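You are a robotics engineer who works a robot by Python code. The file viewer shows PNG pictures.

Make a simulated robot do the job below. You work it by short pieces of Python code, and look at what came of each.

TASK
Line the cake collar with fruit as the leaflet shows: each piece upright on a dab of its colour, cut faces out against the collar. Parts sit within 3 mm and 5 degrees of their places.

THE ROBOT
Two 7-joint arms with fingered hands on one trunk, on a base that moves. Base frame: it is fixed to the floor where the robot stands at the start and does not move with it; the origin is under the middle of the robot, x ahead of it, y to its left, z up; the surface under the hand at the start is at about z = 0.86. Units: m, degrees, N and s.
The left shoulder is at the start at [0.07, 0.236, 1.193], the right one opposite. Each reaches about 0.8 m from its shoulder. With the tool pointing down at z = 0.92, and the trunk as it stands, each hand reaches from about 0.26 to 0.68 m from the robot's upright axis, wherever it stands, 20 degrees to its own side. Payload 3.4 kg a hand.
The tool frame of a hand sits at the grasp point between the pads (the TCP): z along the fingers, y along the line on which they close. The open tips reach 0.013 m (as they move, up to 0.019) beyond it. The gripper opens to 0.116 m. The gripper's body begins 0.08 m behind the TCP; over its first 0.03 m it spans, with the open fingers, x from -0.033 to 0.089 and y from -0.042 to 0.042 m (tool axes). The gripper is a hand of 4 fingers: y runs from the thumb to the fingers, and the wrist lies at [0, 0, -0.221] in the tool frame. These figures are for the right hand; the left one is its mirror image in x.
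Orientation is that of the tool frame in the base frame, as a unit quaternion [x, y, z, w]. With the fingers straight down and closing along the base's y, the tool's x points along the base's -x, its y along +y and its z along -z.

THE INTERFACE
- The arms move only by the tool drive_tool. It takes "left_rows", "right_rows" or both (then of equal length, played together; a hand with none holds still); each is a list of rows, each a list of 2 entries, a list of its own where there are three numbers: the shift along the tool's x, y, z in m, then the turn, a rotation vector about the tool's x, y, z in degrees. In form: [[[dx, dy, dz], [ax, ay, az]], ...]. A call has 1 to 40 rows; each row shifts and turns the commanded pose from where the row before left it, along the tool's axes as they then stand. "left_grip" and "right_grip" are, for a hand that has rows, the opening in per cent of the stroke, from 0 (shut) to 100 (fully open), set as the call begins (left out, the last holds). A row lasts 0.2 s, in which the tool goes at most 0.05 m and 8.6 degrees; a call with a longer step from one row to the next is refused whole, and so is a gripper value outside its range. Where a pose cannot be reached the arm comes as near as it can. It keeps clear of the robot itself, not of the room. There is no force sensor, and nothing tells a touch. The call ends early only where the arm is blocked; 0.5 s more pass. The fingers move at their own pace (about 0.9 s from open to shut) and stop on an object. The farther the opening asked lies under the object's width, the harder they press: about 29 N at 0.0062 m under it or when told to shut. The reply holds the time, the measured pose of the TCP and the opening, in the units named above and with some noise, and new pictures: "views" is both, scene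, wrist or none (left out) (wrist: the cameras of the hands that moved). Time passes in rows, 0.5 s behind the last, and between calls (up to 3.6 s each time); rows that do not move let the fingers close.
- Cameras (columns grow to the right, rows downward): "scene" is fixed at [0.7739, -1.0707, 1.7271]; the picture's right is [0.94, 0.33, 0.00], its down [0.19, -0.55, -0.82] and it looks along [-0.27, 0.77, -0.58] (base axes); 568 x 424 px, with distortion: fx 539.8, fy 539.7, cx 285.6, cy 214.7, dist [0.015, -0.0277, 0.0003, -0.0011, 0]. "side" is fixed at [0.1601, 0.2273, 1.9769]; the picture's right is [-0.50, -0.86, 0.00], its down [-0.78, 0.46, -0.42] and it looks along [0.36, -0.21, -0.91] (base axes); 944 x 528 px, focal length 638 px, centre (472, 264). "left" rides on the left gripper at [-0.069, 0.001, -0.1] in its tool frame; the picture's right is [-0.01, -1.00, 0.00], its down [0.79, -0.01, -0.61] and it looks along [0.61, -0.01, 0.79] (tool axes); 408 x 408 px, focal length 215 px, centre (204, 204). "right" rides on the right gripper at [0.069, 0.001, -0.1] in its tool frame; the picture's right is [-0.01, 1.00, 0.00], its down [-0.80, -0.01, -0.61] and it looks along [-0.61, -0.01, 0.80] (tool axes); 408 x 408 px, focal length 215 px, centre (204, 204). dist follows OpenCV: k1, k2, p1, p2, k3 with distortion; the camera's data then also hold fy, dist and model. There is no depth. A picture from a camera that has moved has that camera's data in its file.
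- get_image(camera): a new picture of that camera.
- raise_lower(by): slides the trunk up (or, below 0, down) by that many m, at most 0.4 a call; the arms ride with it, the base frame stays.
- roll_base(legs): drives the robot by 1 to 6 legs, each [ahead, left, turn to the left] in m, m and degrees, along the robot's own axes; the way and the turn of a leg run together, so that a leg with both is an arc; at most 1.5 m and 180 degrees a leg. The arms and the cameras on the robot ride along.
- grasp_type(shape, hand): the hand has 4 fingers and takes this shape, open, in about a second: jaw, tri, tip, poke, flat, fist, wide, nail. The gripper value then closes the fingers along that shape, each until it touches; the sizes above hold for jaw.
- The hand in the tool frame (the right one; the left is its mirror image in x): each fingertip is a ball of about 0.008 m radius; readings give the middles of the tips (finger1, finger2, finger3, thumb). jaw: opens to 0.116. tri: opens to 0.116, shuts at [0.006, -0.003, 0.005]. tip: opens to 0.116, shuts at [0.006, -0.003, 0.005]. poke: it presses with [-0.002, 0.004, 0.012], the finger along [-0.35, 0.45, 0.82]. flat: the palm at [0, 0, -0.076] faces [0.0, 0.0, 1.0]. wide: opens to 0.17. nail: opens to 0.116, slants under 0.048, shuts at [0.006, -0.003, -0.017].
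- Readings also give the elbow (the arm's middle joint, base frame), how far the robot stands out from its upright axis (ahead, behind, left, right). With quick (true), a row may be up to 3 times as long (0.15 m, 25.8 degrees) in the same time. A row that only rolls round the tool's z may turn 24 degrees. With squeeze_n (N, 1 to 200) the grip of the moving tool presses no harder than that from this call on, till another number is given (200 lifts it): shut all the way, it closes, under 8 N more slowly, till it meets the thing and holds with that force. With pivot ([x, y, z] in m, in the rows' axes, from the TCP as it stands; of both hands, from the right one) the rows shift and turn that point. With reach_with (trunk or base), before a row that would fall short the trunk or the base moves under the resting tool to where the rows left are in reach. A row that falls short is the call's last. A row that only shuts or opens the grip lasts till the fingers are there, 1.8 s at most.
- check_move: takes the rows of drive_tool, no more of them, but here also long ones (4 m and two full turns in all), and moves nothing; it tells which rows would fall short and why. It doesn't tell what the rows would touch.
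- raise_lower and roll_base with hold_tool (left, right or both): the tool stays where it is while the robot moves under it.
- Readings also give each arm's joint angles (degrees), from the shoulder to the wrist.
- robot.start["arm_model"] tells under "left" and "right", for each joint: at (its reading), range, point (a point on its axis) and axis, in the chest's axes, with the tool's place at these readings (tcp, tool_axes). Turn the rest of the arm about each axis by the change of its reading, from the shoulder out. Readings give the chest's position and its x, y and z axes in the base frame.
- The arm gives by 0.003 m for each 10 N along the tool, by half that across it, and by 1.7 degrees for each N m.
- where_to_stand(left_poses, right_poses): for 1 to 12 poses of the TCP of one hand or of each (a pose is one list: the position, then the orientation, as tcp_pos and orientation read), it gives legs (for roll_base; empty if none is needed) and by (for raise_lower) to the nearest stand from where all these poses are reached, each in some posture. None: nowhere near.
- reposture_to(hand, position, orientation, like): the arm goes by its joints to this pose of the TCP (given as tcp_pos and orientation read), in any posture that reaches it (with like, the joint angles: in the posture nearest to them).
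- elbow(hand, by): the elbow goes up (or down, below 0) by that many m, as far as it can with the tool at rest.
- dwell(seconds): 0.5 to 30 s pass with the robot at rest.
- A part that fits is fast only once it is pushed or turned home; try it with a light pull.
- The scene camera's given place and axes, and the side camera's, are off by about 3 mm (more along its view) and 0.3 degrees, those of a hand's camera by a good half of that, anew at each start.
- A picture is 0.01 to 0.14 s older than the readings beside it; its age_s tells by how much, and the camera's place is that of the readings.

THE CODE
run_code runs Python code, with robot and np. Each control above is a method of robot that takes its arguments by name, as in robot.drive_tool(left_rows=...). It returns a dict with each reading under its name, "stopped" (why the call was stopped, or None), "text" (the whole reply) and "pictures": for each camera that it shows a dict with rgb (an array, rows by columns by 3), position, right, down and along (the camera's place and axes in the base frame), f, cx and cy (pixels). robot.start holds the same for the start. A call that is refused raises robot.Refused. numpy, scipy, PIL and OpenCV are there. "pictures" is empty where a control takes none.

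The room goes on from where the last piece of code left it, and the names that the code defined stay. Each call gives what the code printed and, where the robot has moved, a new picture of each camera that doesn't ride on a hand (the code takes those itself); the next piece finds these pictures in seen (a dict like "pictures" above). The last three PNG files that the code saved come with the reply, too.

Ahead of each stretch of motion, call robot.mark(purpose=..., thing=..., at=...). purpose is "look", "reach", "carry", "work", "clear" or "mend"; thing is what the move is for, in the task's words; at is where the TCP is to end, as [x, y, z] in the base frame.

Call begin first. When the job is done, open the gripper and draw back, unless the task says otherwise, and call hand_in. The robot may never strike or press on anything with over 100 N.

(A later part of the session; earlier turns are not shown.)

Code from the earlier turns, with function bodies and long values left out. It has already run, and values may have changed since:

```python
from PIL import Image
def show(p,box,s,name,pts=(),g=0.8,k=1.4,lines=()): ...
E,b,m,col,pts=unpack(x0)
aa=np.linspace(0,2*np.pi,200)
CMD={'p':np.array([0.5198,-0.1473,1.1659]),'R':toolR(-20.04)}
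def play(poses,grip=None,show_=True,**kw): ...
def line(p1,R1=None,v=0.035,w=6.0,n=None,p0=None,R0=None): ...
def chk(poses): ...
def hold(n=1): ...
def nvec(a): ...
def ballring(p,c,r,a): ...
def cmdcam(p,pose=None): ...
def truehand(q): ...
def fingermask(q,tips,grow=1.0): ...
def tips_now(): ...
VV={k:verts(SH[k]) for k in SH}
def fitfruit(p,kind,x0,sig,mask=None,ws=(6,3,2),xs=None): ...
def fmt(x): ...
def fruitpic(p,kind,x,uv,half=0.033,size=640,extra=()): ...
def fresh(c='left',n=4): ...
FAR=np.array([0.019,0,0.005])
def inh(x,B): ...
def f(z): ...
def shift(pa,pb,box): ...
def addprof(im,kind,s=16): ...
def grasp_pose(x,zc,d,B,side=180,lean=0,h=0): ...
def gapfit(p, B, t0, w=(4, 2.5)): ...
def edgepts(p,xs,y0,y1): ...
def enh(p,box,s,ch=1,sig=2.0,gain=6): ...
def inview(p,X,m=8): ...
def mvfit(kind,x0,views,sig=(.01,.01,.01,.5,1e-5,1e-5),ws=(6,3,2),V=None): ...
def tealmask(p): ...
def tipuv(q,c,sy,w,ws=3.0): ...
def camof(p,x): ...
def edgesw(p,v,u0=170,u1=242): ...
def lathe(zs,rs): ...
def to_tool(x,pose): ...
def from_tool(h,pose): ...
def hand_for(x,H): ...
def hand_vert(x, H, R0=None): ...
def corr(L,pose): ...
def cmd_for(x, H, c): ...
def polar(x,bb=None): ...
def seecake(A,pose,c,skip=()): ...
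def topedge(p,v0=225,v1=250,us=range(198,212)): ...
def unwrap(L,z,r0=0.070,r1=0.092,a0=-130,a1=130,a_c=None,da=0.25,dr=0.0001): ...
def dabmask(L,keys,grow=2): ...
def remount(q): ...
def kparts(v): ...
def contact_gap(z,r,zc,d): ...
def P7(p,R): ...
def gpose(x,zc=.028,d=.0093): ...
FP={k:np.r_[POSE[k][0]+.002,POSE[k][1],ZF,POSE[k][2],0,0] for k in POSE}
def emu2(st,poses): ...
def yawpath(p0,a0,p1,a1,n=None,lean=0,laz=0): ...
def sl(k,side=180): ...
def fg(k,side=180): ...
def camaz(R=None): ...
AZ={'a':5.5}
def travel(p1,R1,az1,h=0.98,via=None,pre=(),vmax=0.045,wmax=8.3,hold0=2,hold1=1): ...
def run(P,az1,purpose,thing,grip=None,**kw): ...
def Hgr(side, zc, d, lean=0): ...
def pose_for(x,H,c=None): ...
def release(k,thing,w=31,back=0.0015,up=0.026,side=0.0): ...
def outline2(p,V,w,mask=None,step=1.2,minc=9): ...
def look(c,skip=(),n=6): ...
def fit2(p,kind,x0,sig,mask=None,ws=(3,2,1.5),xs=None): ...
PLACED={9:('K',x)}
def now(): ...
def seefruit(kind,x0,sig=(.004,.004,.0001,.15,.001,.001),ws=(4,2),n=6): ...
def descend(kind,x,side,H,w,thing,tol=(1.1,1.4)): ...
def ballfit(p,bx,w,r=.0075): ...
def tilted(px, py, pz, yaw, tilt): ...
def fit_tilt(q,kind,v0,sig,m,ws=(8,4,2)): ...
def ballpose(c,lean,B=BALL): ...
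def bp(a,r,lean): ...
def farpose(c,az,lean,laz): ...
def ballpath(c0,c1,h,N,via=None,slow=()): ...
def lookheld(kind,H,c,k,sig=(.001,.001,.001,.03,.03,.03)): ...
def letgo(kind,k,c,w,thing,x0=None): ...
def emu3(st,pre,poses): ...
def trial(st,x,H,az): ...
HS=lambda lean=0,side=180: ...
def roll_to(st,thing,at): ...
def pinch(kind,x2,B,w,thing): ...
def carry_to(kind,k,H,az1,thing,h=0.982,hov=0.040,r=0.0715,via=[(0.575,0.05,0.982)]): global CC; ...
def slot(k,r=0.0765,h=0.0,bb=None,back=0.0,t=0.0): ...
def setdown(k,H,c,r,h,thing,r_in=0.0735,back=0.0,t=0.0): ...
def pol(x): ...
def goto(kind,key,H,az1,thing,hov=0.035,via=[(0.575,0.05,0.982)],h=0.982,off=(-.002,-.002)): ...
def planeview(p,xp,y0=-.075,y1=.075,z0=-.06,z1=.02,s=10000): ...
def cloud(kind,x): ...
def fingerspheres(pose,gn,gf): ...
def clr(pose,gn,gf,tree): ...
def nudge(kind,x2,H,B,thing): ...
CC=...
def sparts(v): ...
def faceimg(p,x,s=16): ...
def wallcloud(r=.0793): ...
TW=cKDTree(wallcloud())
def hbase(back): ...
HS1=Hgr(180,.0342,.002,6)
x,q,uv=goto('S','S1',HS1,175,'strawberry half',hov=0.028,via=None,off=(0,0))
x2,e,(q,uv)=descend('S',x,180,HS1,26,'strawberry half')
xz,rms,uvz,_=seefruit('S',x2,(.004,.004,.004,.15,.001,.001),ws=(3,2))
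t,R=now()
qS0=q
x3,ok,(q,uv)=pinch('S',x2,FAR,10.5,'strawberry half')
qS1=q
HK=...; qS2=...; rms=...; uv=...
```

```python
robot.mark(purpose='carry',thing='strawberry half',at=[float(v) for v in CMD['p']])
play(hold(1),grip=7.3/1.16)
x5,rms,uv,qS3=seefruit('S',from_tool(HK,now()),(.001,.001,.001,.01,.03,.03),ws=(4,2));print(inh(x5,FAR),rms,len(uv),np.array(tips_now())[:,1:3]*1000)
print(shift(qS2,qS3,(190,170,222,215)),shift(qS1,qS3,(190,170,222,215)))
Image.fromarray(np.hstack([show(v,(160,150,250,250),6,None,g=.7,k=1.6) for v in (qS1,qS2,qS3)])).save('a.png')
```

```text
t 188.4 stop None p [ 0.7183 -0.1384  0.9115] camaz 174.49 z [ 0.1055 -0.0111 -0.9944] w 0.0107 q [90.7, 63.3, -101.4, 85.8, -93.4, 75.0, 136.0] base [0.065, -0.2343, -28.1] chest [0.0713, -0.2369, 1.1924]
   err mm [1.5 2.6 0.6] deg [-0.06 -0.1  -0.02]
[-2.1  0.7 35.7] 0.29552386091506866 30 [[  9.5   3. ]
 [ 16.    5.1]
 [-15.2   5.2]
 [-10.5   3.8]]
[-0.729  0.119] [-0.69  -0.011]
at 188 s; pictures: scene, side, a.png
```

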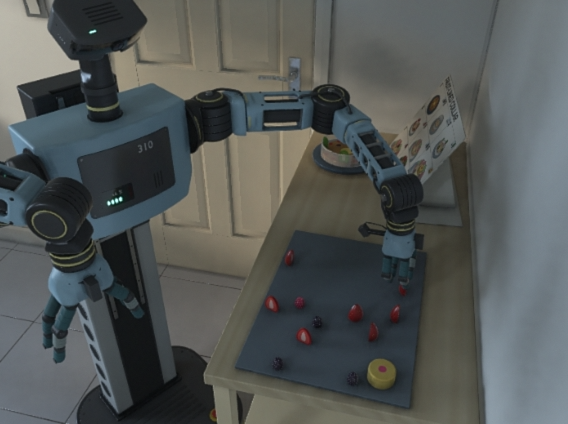

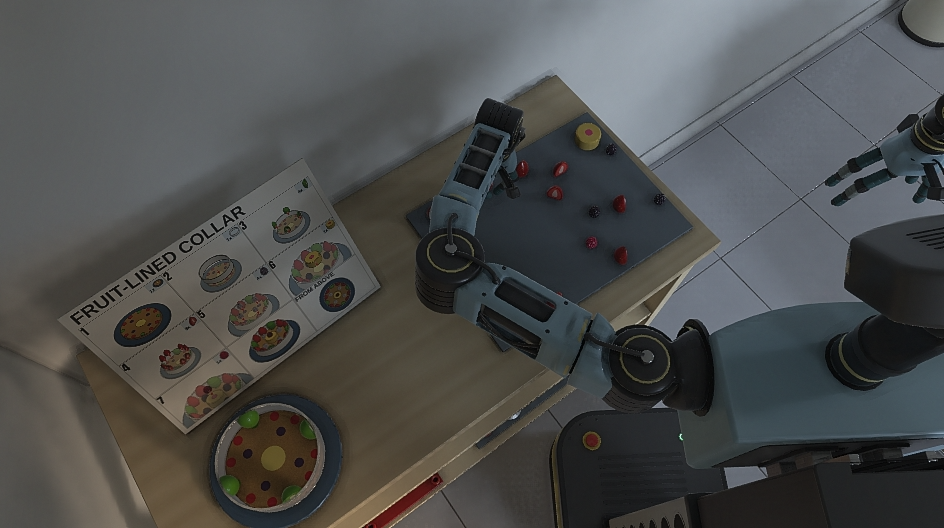

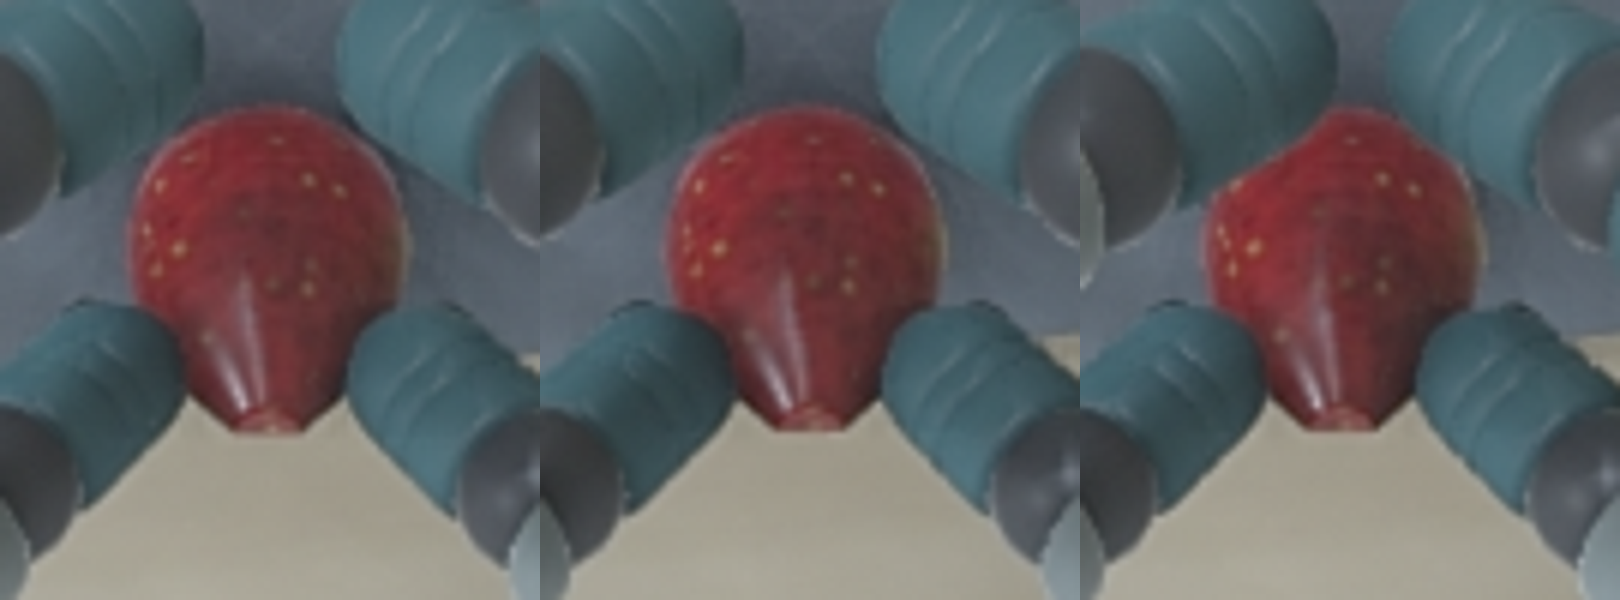

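```python
import inspect
H1=(HK[0].copy(),HS1[1].copy())
p1,R1=pose_for(slot(4,.0715,.046),H1,CC);print(p1,camaz(R1))
p2,R2=pose_for(slot(4,.0767,.0013,back=6),H1,CC);print(p2,camaz(R2))
az1=215+((camaz(R1)-215+180)%360-180)
P=travel(p1,R1,az1,h=.99,via=[(0.60,0.10,0.99)],pre=[(CMD['p']+[0,0,.004],CMD['R'])],vmax=.044)
print(len(P));print(chk(P+[(p2,R2)]))
```

```text
[0.4996 0.4605 0.9675] -144.46953103103277
[0.5008 0.4613 0.9204] -144.46953103103277
21
every row is in reach
at 188 s; pictures: scene, side
```

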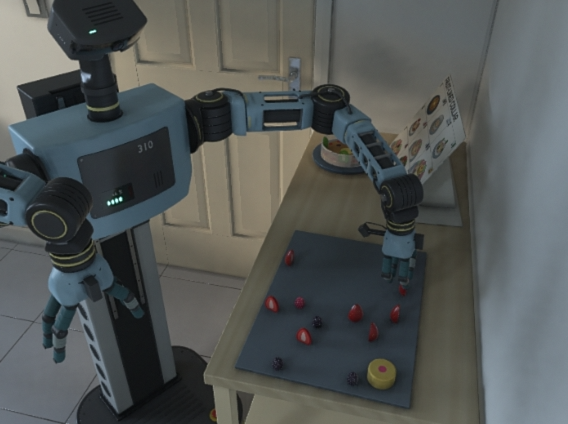

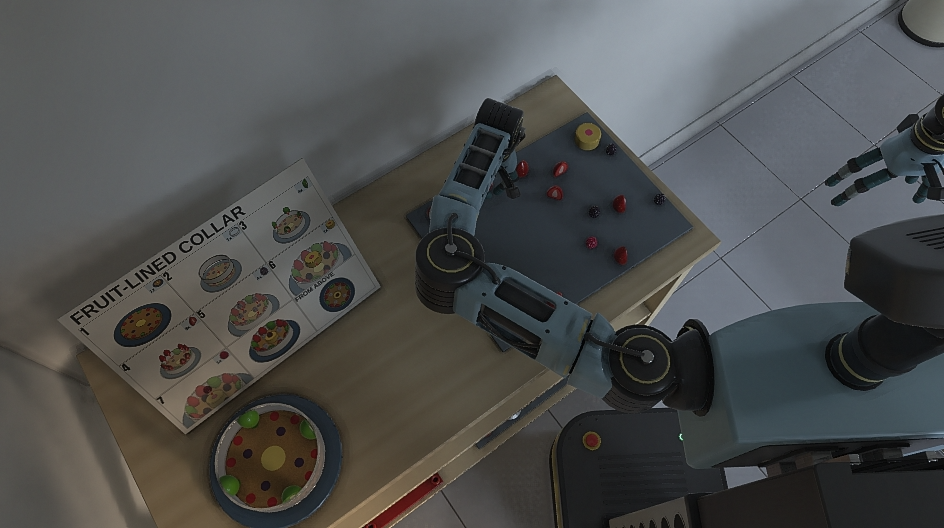

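```python
L,x0,x,uv,ob=carry_to('straw' if 'straw' in VV else list(VV)[1],4,H1,215,'strawberry',h=.988,hov=.046,via=[(0.575,0.05,0.988)])
print(list(VV))
SK='straw' if 'straw' in VV else list(VV)[1]
Image.fromarray(np.hstack([fruitpic(L,SK,x,uv,size=612),show(L,(0,0,408,408),1.5,None)])).save('a.png')
```

```text
t 193.9 stop None p [0.499  0.461  0.9685] camaz -144.81 z [ 0.0843  0.0645 -0.9944] w 0.0103 q [100.4, 115.2, -88.8, 42.7, -100.0, 87.6, 80.4] base [0.065, -0.2343, -28.1] chest [0.0698, -0.2347, 1.1902]
   err mm [-0.6  0.5  1. ] deg [ 0.24  0.06 -0.32]
corr [-2.2 -1.9  3. ] [ 0.14 -0.12 -0.25] rms 0.18 11
o4 r 70.4 t -1.7 h 44.9 dyaw -0.2 tilt out -0.2 side -0.0 -> o4 r 71.7 t -1.9 h 45.1 dyaw 0.3 tilt out -1.7 side -1.6 0.22 43
['S', 'K']
at 194 s; pictures: scene, side, a.png
```

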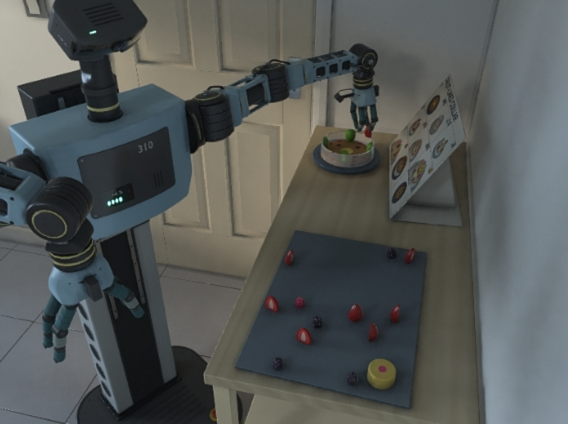

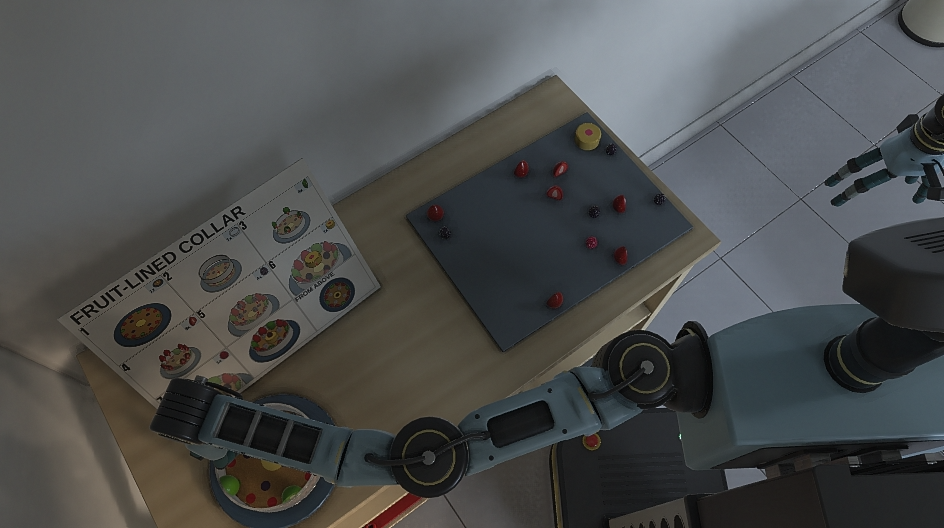

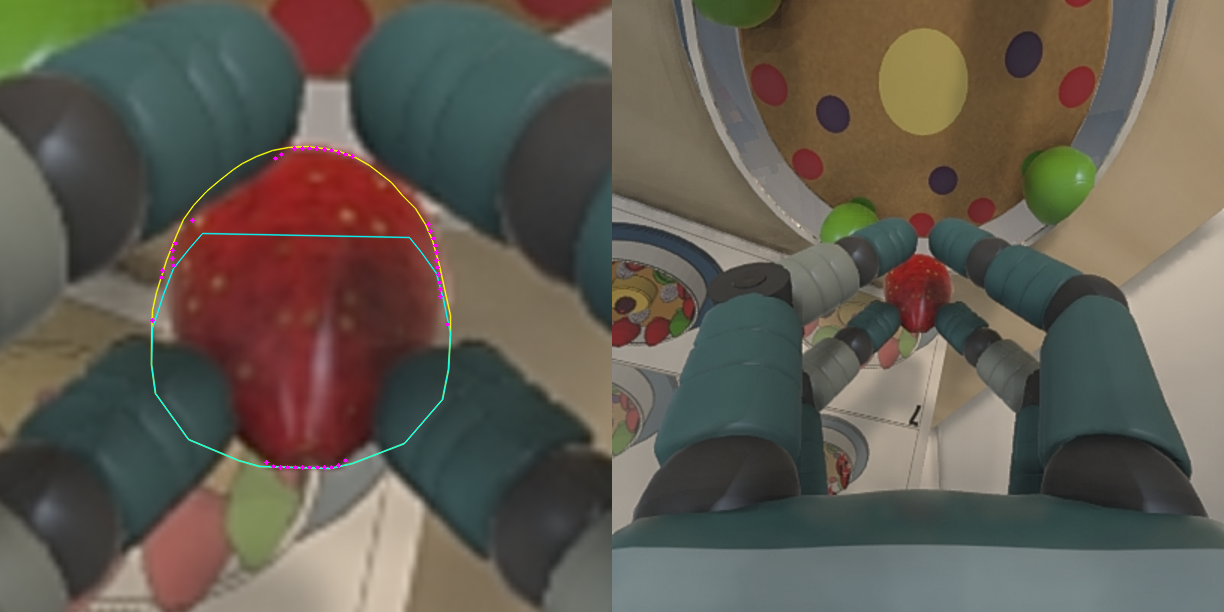

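```python
m=fingermask(L,tips_now(),1);x0=from_tool(H1,truehand(L))
x,rms,uv=fit2(L,'S',x0,[.001,.001,.001,.04,.04,.04],m);print(polar(x0),'->',polar(x),round(rms,2),len(uv))
Image.fromarray(np.hstack([fruitpic(L,'S',x0,uv,size=612),fruitpic(L,'S',x,uv,size=612)])).save('a.png')
print(np.array(tips_now())[:,:3]*1000)
```

```text
o4 r 70.4 t -1.7 h 44.9 dyaw -0.2 tilt out -0.2 side -0.0 -> o4 r 71.7 t -2.5 h 44.6 dyaw -0.7 tilt out -2.4 side 0.3 0.27 52
[[-19.5   9.5   3. ]
 [ 18.9  15.3   5.3]
 [ 19.5 -14.2   5. ]
 [-18.3 -10.5   3.8]]
at 194 s; pictures: a.png
```

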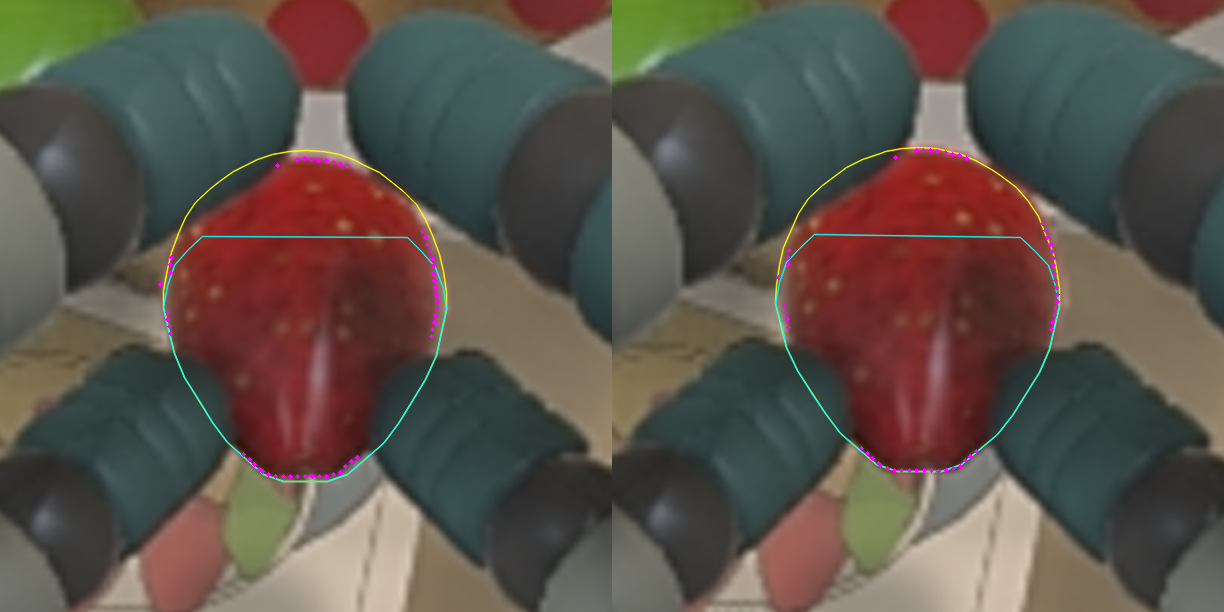

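```python
from scipy.spatial import cKDTree
H1=to_tool(x,truehand(L));print(H1)
def truepose(x,H):
    return pose_for(x,H)
def neigh(k):
    return cKDTree(np.concatenate([cloud(*PLACED[j]) for j in PLACED if j!=k and isinstance(j,(int,np.integer))]))
for back in (4,5,6,7):
    xs=slot(4,.0767,hbase(back),back=back);ps=truepose(xs,H1)
    pc=pose_for(xs,H1,CC)
    print(back,'wall',clr(ps,4,14,TW),clr(ps,19.5,19.5,TW),'nb',clr(ps,4,14,neigh(4)),clr(ps,19.5,19.5,neigh(4)),chk([pc])[:60])
```

```text
(array([0.0183, 0.0009, 0.0399]), array([[ 0.9978,  0.0084,  0.0651],
       [ 0.0089, -0.9999, -0.0067],
       [ 0.065 ,  0.0073, -0.9979]]))
4 wall [34.  34.   0.4  0.6] [30.9 31.   0.   0.2] nb [19.1 28.   3.7 31.8] [14.7 22.3  1.1 34. ] every row is in reach
5 wall [34.4 34.5  0.9  1. ] [31.3 31.4  0.5  0.7] nb [19.4 27.8  3.6 31.8] [15.1 22.1  1.  33.5] every row is in reach
6 wall [34.9 34.9  1.4  1.5] [31.7 31.8  1.   1.1] nb [19.7 27.6  3.5 31.8] [15.4 21.9  0.9 33.1] every row is in reach
7 wall [35.4 35.4  1.9  2. ] [32.1 32.3  1.4  1.6] nb [20.  27.4  3.4 31.8] [15.8 21.7  0.8 32.6] every row is in reach
at 194 s; pictures: scene, side
```

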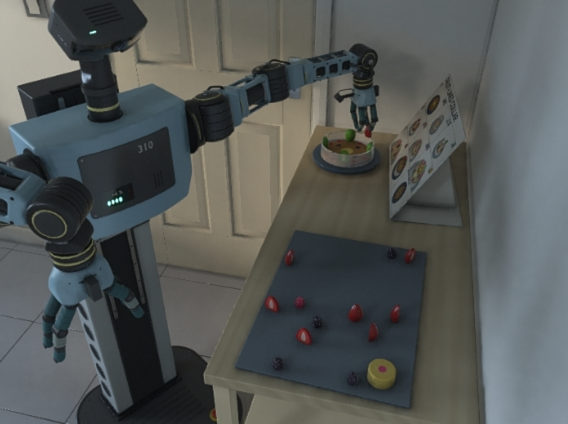

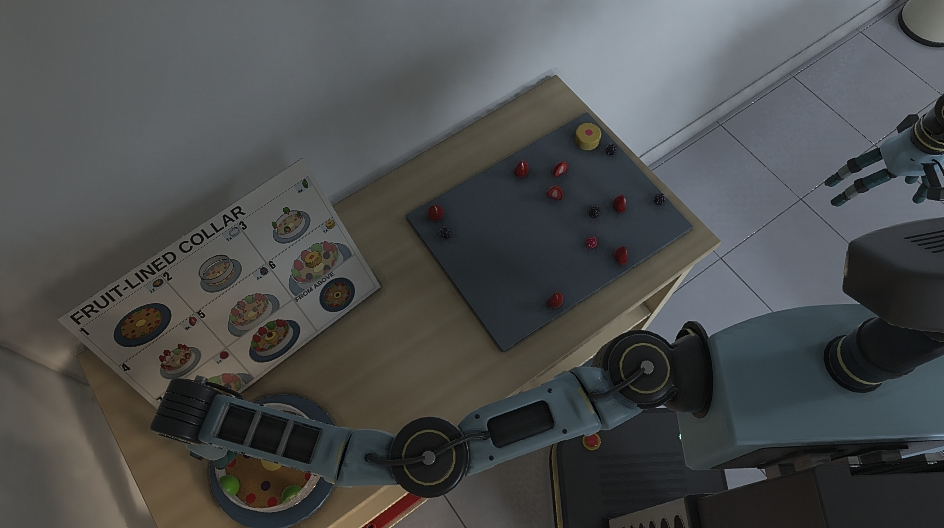

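```python
setdown(4,H1,CC,.0767,hbase(6)+.0006,'strawberry',back=6,t=.0004)
L,CC,x,uv=lookheld('S',H1,CC,4)
Image.fromarray(np.hstack([fruitpic(L,'S',x,uv,size=612),show(L,(0,0,408,408),1.5,None)])).save('a.png')
```

```text
t 195.3 stop None p [0.5018 0.4649 0.9254] camaz -143.85 z [ 0.1374  0.0993 -0.9855] w 0.0103 q [105.9, 118.9, -98.8, 46.5, -97.9, 78.7, 82.5] base [0.065, -0.2343, -28.1] chest [0.0697, -0.2347, 1.1902]
   err mm [1.4 1.  2.1] deg [-0.29 -0.25 -0.11]
corr [-1.55 -1.19  3.93] [-0.21 -0.29 -0.04] rms 0.20 10
o4 r 77.6 t 0.5 h 2.8 dyaw 0.2 tilt out -6.1 side 0.3 -> o4 r 77.8 t 1.0 h 2.3 dyaw 0.3 tilt out -5.5 side -0.1 0.18
at 195 s; pictures: scene, side, a.png
```

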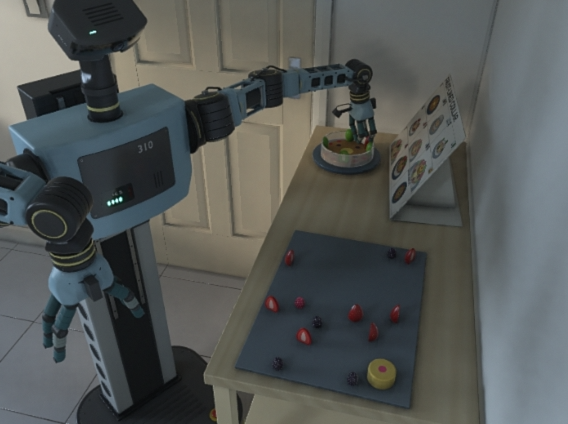

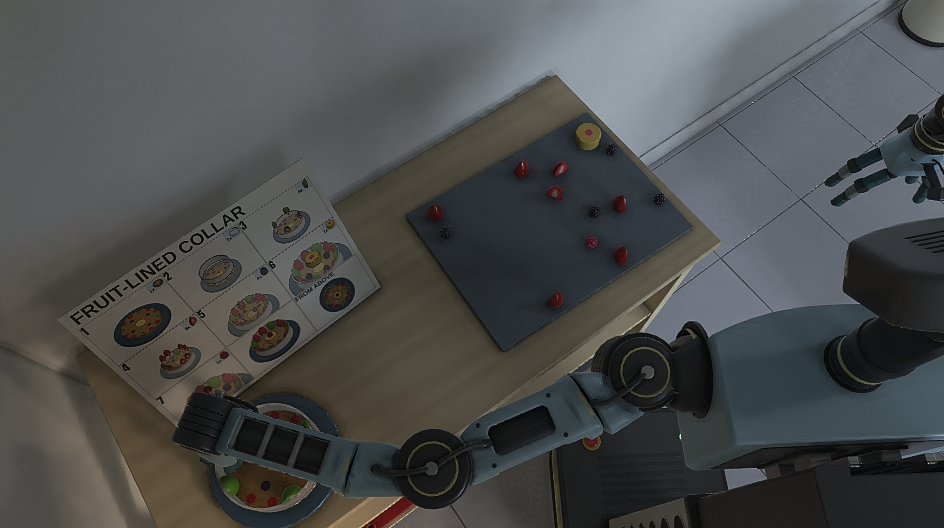

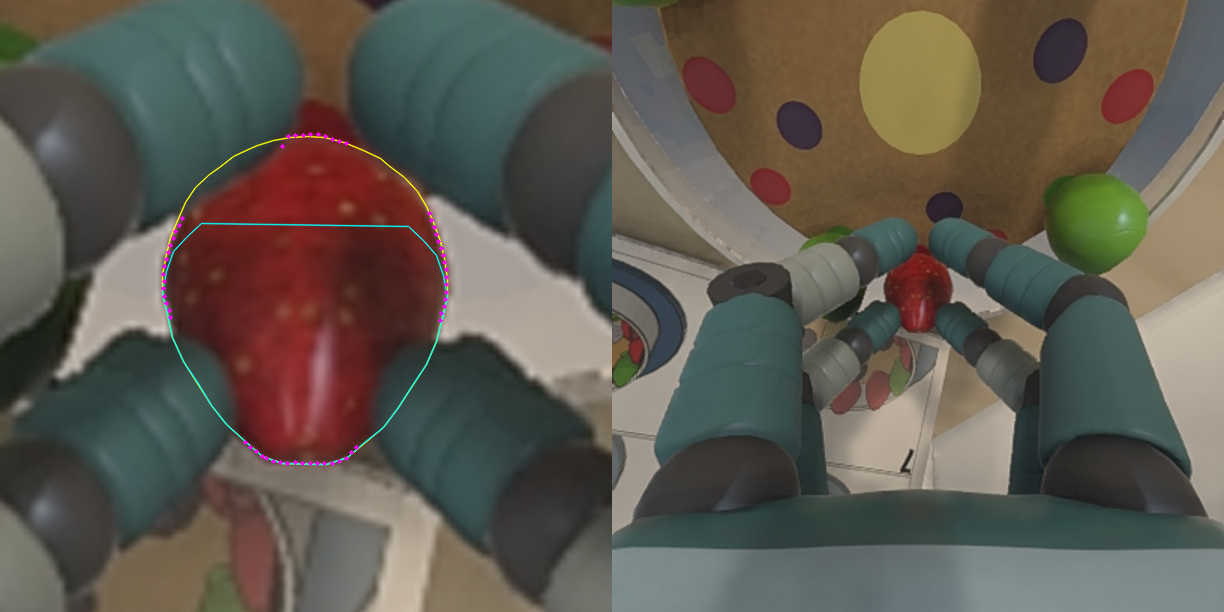

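```python
def fine(k,x,r,h,t,thing):
    a=b[3]+np.radians(30*k);n_=nvec(a);t_=np.array([-n_[1],n_[0],0])
    d=np.r_[b[:3]]+r*n_+t*t_+[0,0,h]-x[:3];print('fine',(d*1000).round(1))
    run([(CMD['p']+d,CMD['R'])],AZ['a'],'carry',thing,show_=False)
fine(4,x,.0769,hbase(5.5)-.0002,.0004,'strawberry')
L,CC,x,uv=lookheld('S',H1,CC,4)
Image.fromarray(np.hstack([fruitpic(L,'S',x,uv,size=612),show(L,(0,0,408,408),1.5,None)])).save('a.png')
```

```text
fine [-0.4 -1.  -1.3]
corr [-1.43 -1.17  4.32] [-0.22 -0.29 -0.01] rms 0.20 10
o4 r 76.8 t -0.2 h 1.9 dyaw 0.3 tilt out -6.1 side 0.3 -> o4 r 77.6 t 0.6 h 1.9 dyaw 0.5 tilt out -5.8 side -0.4 0.15
at 196 s; pictures: scene, side, a.png
```

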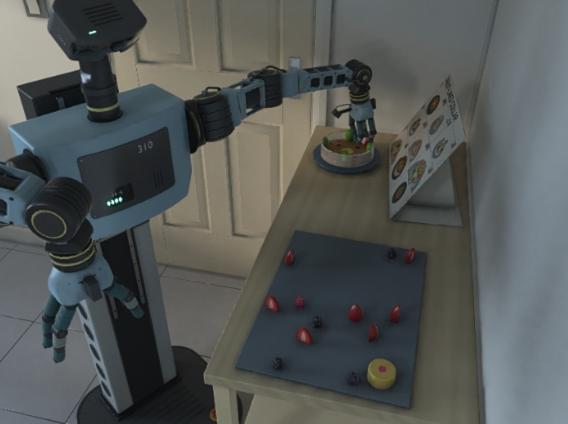

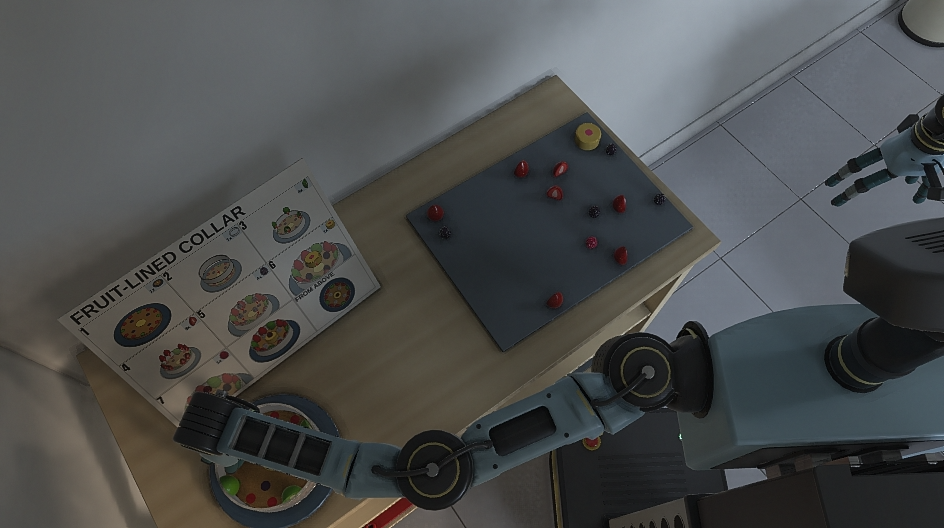

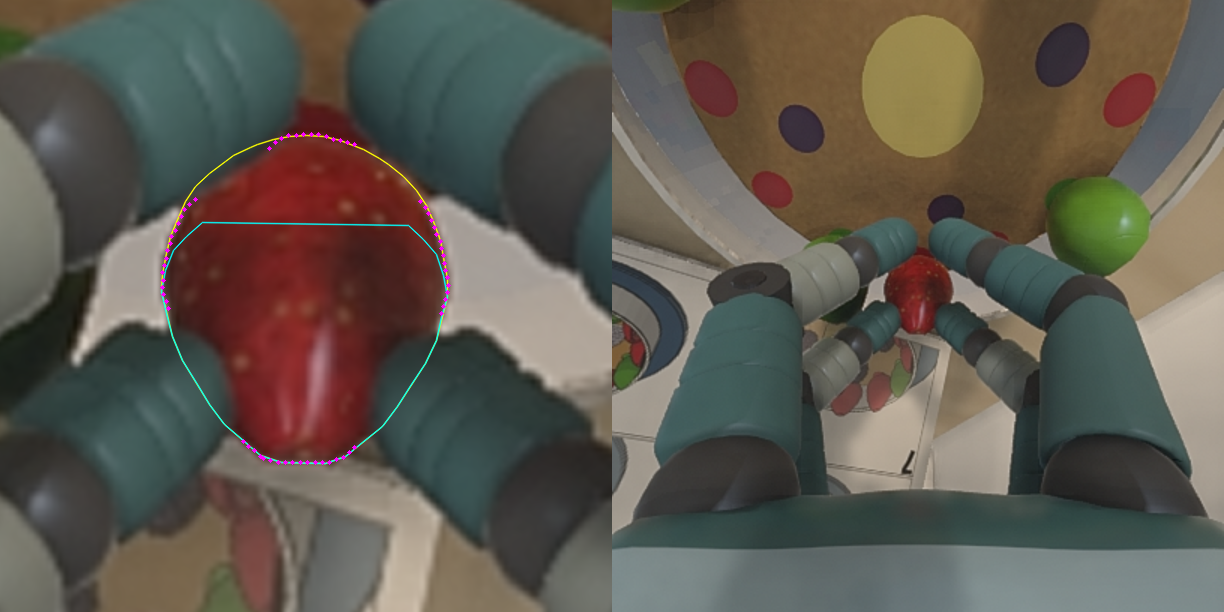

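```python
L,CC,x,uv=letgo('S',4,CC,19.8,'strawberry')
print(np.array(tips_now())[:,:3]*1000)
Image.fromarray(np.hstack([fruitpic(L,'S',x,uv,size=612),show(L,(0,0,408,408),1.5,None)])).save('a.png')
```

```text
t 196.7 stop None p [0.5009 0.463  0.9236] camaz -143.64 z [ 0.1365  0.1014 -0.9854] w 0.0192 q [106.0, 119.2, -99.2, 47.1, -97.8, 78.4, 82.8] base [0.065, -0.2343, -28.1] chest [0.0697, -0.2348, 1.1902]
   err mm [0.9 0.1 1.6] deg [-0.19 -0.22  0.12]
corr [-1.51 -1.02  3.01] [-0.28 -0.25 -0.02] rms 0.20 8
upright o4 r 78.4 t 0.9 h 0.0 dyaw -0.3 tilt out 0.0 side -0.0 0.2
free    o4 r 78.0 t 0.9 h -0.1 dyaw -0.7 tilt out 1.4 side -0.2 0.11
[[-18.8  17.7   5.1]
 [ 19.2  18.3   4.7]
 [ 19.1 -18.2   4.7]
 [-17.7 -17.7   4.7]]
at 197 s; pictures: scene, side, a.png
```

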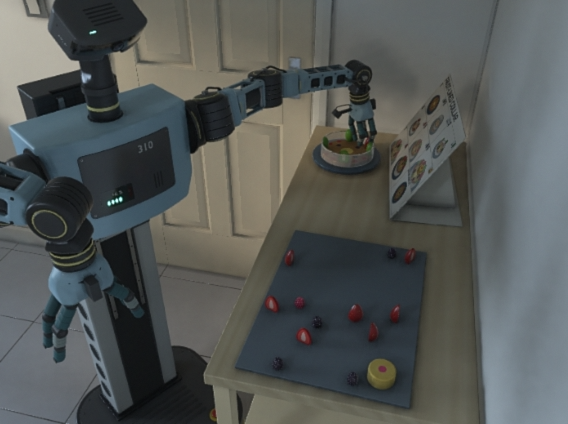

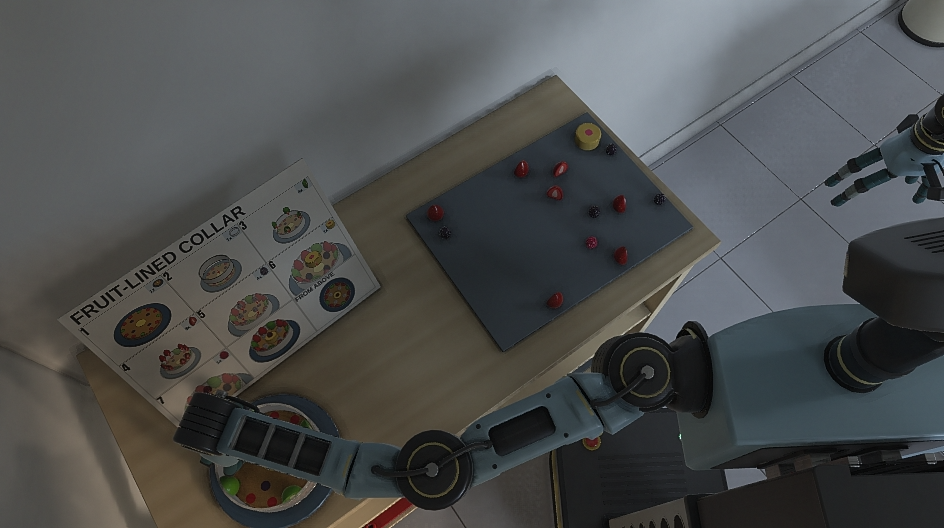

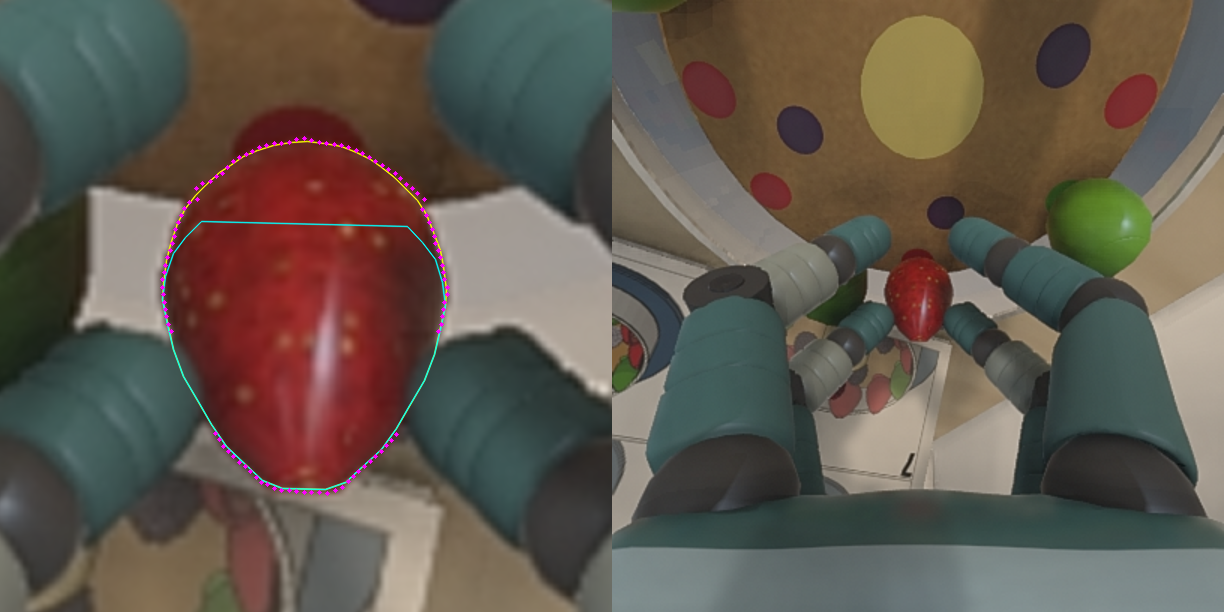

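```python
print(FP.keys())
HS=Hgr(180,.0342,.002,6)
x,q,uv=goto('S','S2',HS,183,'strawberry',hov=.03,via=[(0.575,0.05,0.988)],h=.988,off=(0,0))
Image.fromarray(np.hstack([fruitpic(q,'S',x,uv,size=612),show(q,(0,0,408,408),1.5,None)])).save('a.png')
```

```text
dict_keys(['S0', 'K0', 'S1', 'S2', 'K1', 'S3', 'S4', 'K2', 'S5', 'K3', 'S6', 'S7'])
t 202.3 stop None p [ 0.7131 -0.2271  0.933 ] camaz -176.80 z [ 0.1057  0.009  -0.9944] w 0.0198 q [93.0, 49.4, -100.9, 80.2, -92.1, 79.0, 152.4] base [0.065, -0.2343, -28.1] chest [0.0707, -0.2368, 1.1915]
   err mm [ 0.7 -0.2 -1.9] deg [ 0.18 -0.08  0.22]
[ 733.8 -225.8  867.7] yaw 3.0 tilt [0. 0.] -> [ 734.9 -224.4  867.8] yaw 3.6 tilt [-0.  0.] rms 0.46 68
at 202 s; pictures: scene, side, a.png
```

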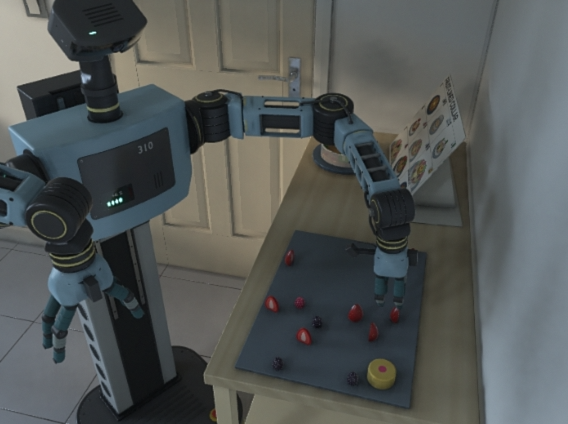

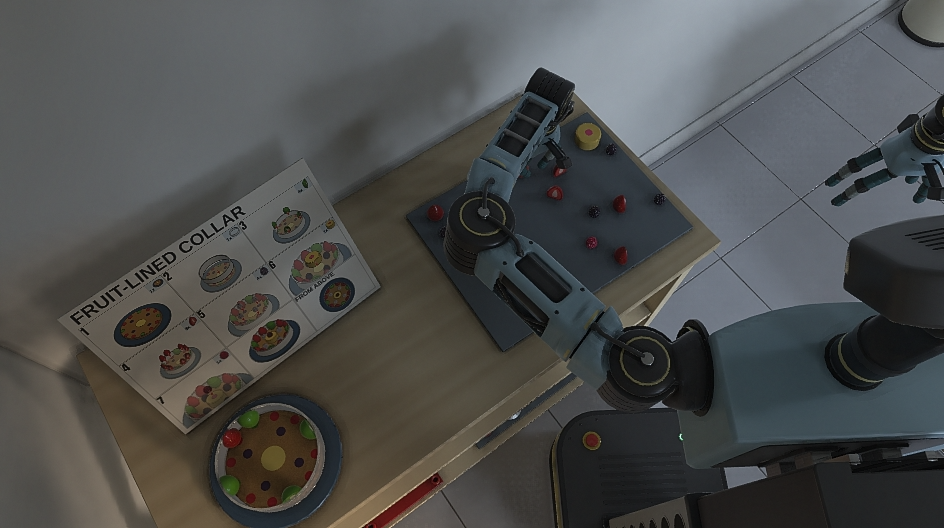

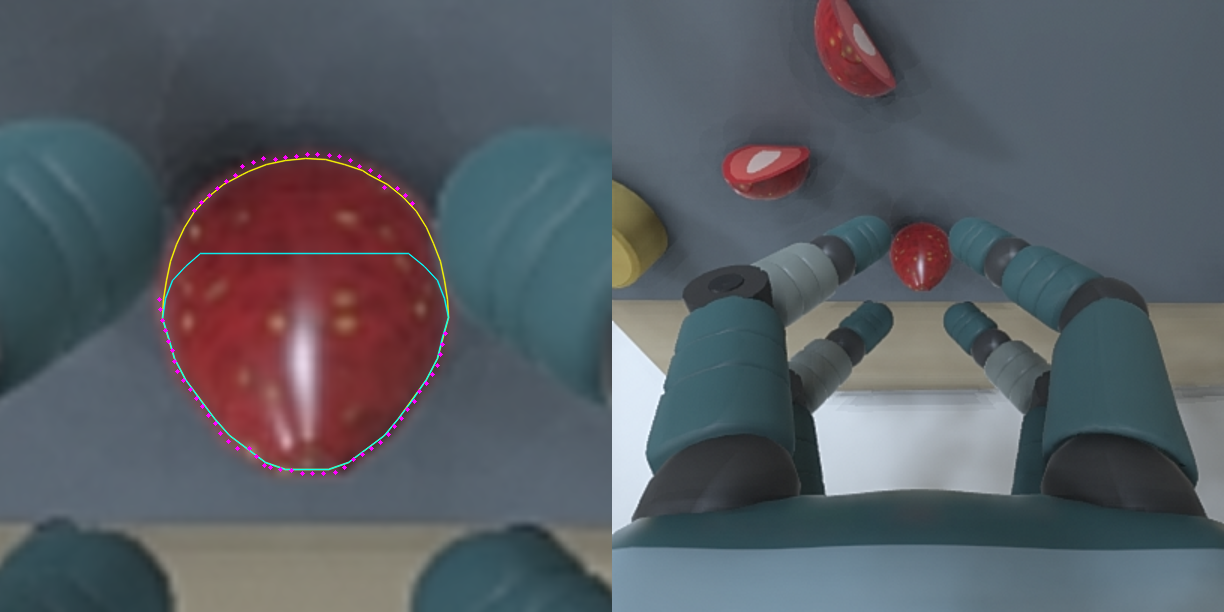

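```python
x[3]=np.radians(3.2)
x2,e,(q,uv)=descend('S',x,180,HS,26,'strawberry')
xf,rms,uv2,sd=fitfruit(q,'S',x2,(.004,.004,.003,.1,.001,.001),fingermask(q,tips_now(),1),ws=(3,2));print(fmt(xf),rms,sd*1000)
Image.fromarray(np.hstack([fruitpic(q,'S',x2,uv,size=612),show(q,(0,0,408,408),1.5,None)])).save('a.png')
```

```text
t 203.5 stop None p [ 0.7159 -0.2244  0.9055] camaz -176.80 z [ 0.1057  0.009  -0.9944] w 0.0251 q [90.1, 48.9, -101.6, 79.0, -93.4, 75.7, 152.3] base [0.065, -0.2343, -28.1] chest [0.0708, -0.2369, 1.1915]
   err mm [2.3 1.2 0.5] deg [ 0.18 -0.11  0.02]
ball in fruit [-0.7  0.8 34.2] err [-1.3 -0.8 -0. ] dyaw 1.7 rms 0.29
[ 733.9 -225.3  867.5] yaw 4.6 tilt [-0.  0.] 0.27681746147574326 [ 0.2578  0.0813  0.2944 26.5733  0.997   0.9986]
at 204 s; pictures: scene, side, a.png
```

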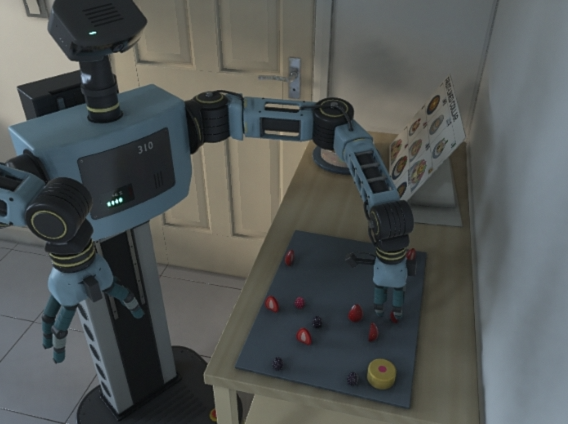

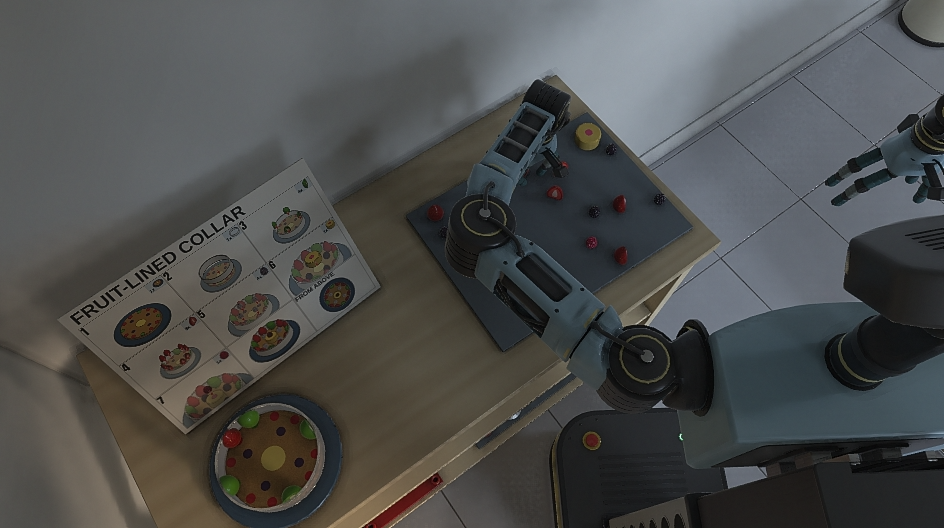

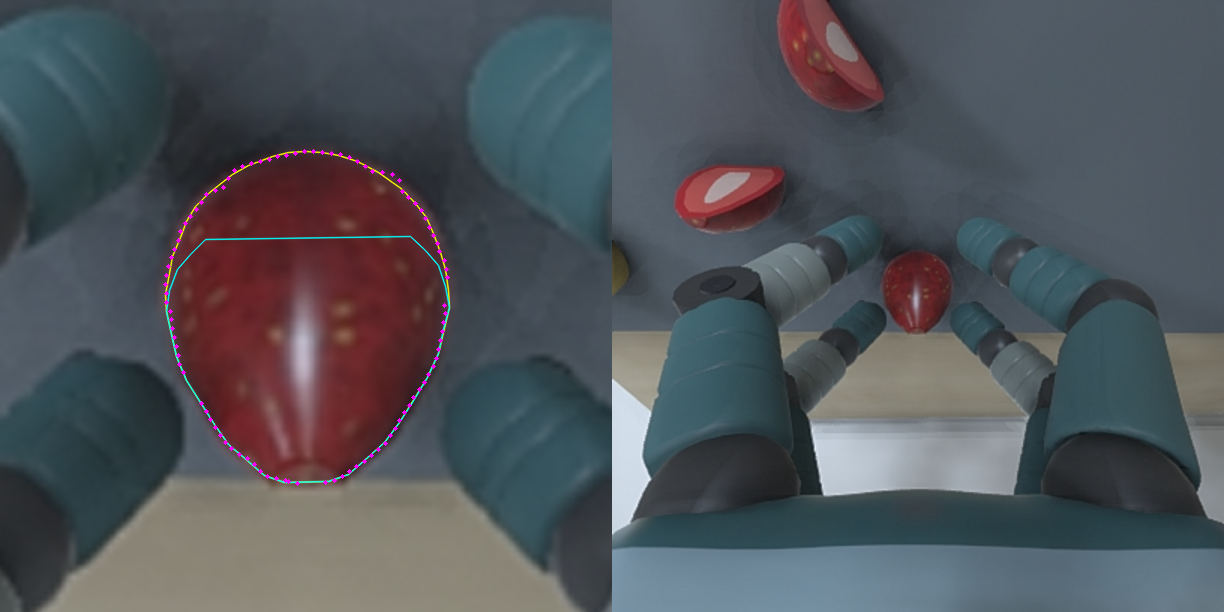

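```python
x2[3]=np.radians(3.6)
x2=nudge('S',x2,HS,FAR,'strawberry')
v=inh(x2,FAR)
if -2.9<v[0]<-1.1 and abs(v[1])<1.0:
    x3,ok,(q,uv)=pinch('S',x2,FAR,9.0,'strawberry');print(ok)
    Image.fromarray(np.hstack([fruitpic(q,'S',x3,uv,size=612),show(q,(0,0,408,408),1.5,None)])).save('a.png')
```

```text
nudged [-1.4  0.2 34.2] rms 0.28 102
t 205.1 stop None p [ 0.7149 -0.2262  0.9063] camaz -176.33 z [ 0.1037  0.0073 -0.9946] w 0.0143 q [90.1, 48.8, -101.6, 79.1, -93.4, 75.9, 153.0] base [0.065, -0.2343, -28.1] chest [0.0707, -0.2369, 1.1915]
   err mm [2.6 0.4 1.3] deg [0.04 0.   0.08]
pinched [-1.4  0.2 34.2] -> [-1.6  0.7 34.3] rot [ 0.7 -0.6 -4.3] rms 0.30 n 55 gaps near 8.3 far 16.7
True
at 205 s; pictures: scene, side, a.png
```

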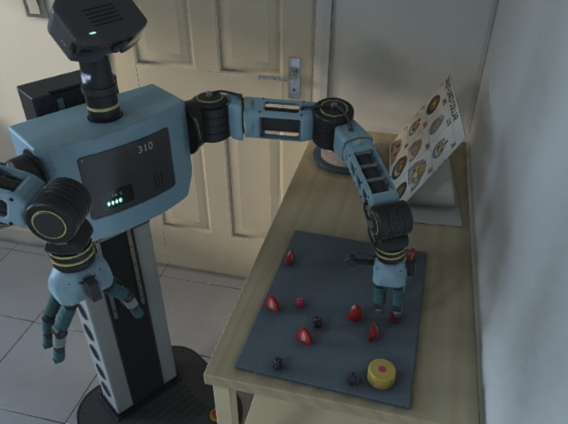

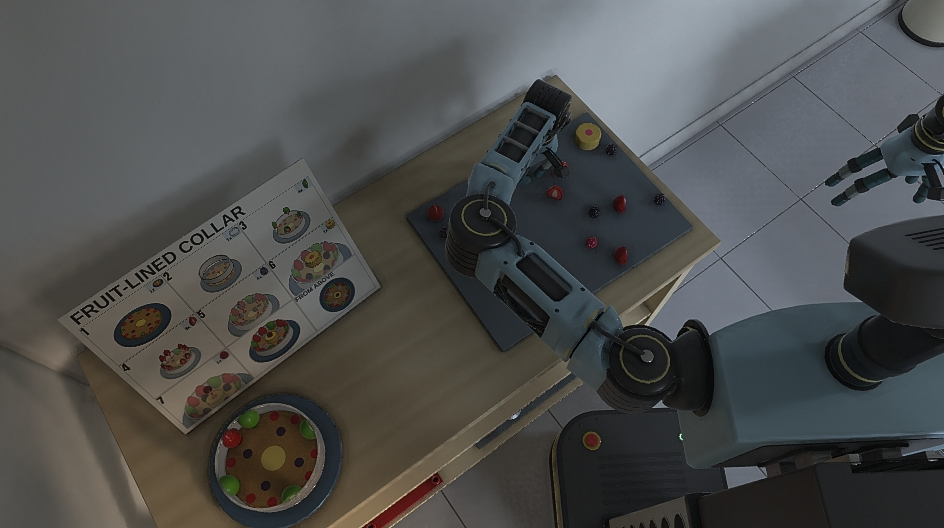

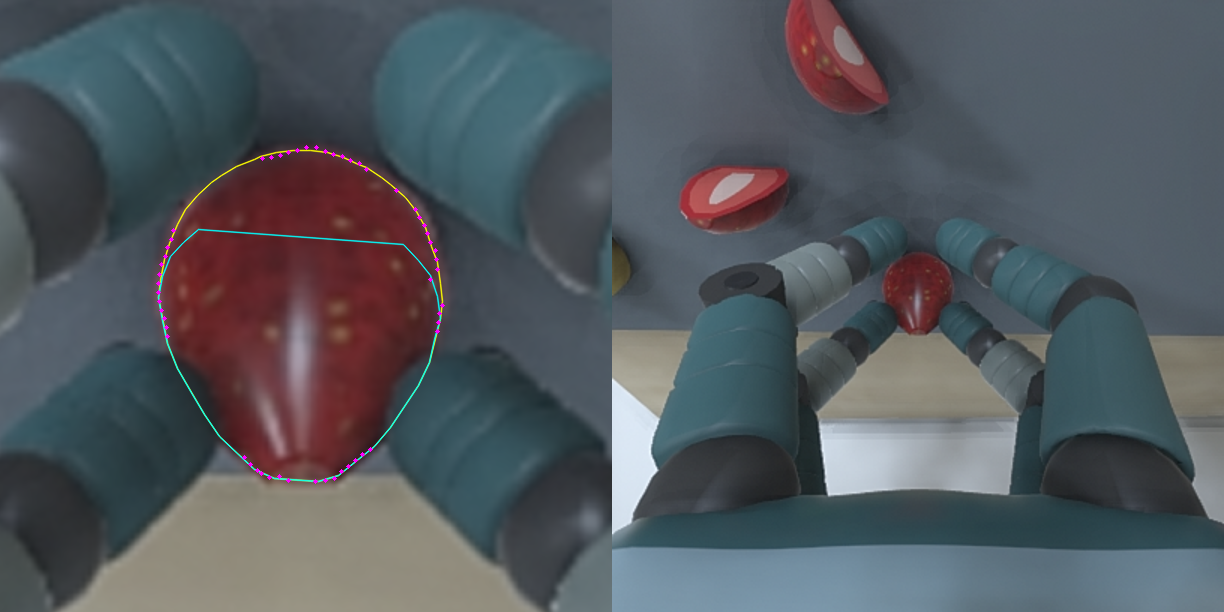

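```python
r=robot.get_image(camera='left');print([k for k in r.keys()])
q=cmdcam(fresh('left',6))
Image.fromarray(np.hstack([fruitpic(q,'S',x3,uv,size=612),show(q,(0,0,408,408),1.5,None)])).save('a.png')
print(r['text'][:600])
```

```text
['stopped', 'text', 'taken', 'pictures']
taken
at 205 s; pictures: a.png
```

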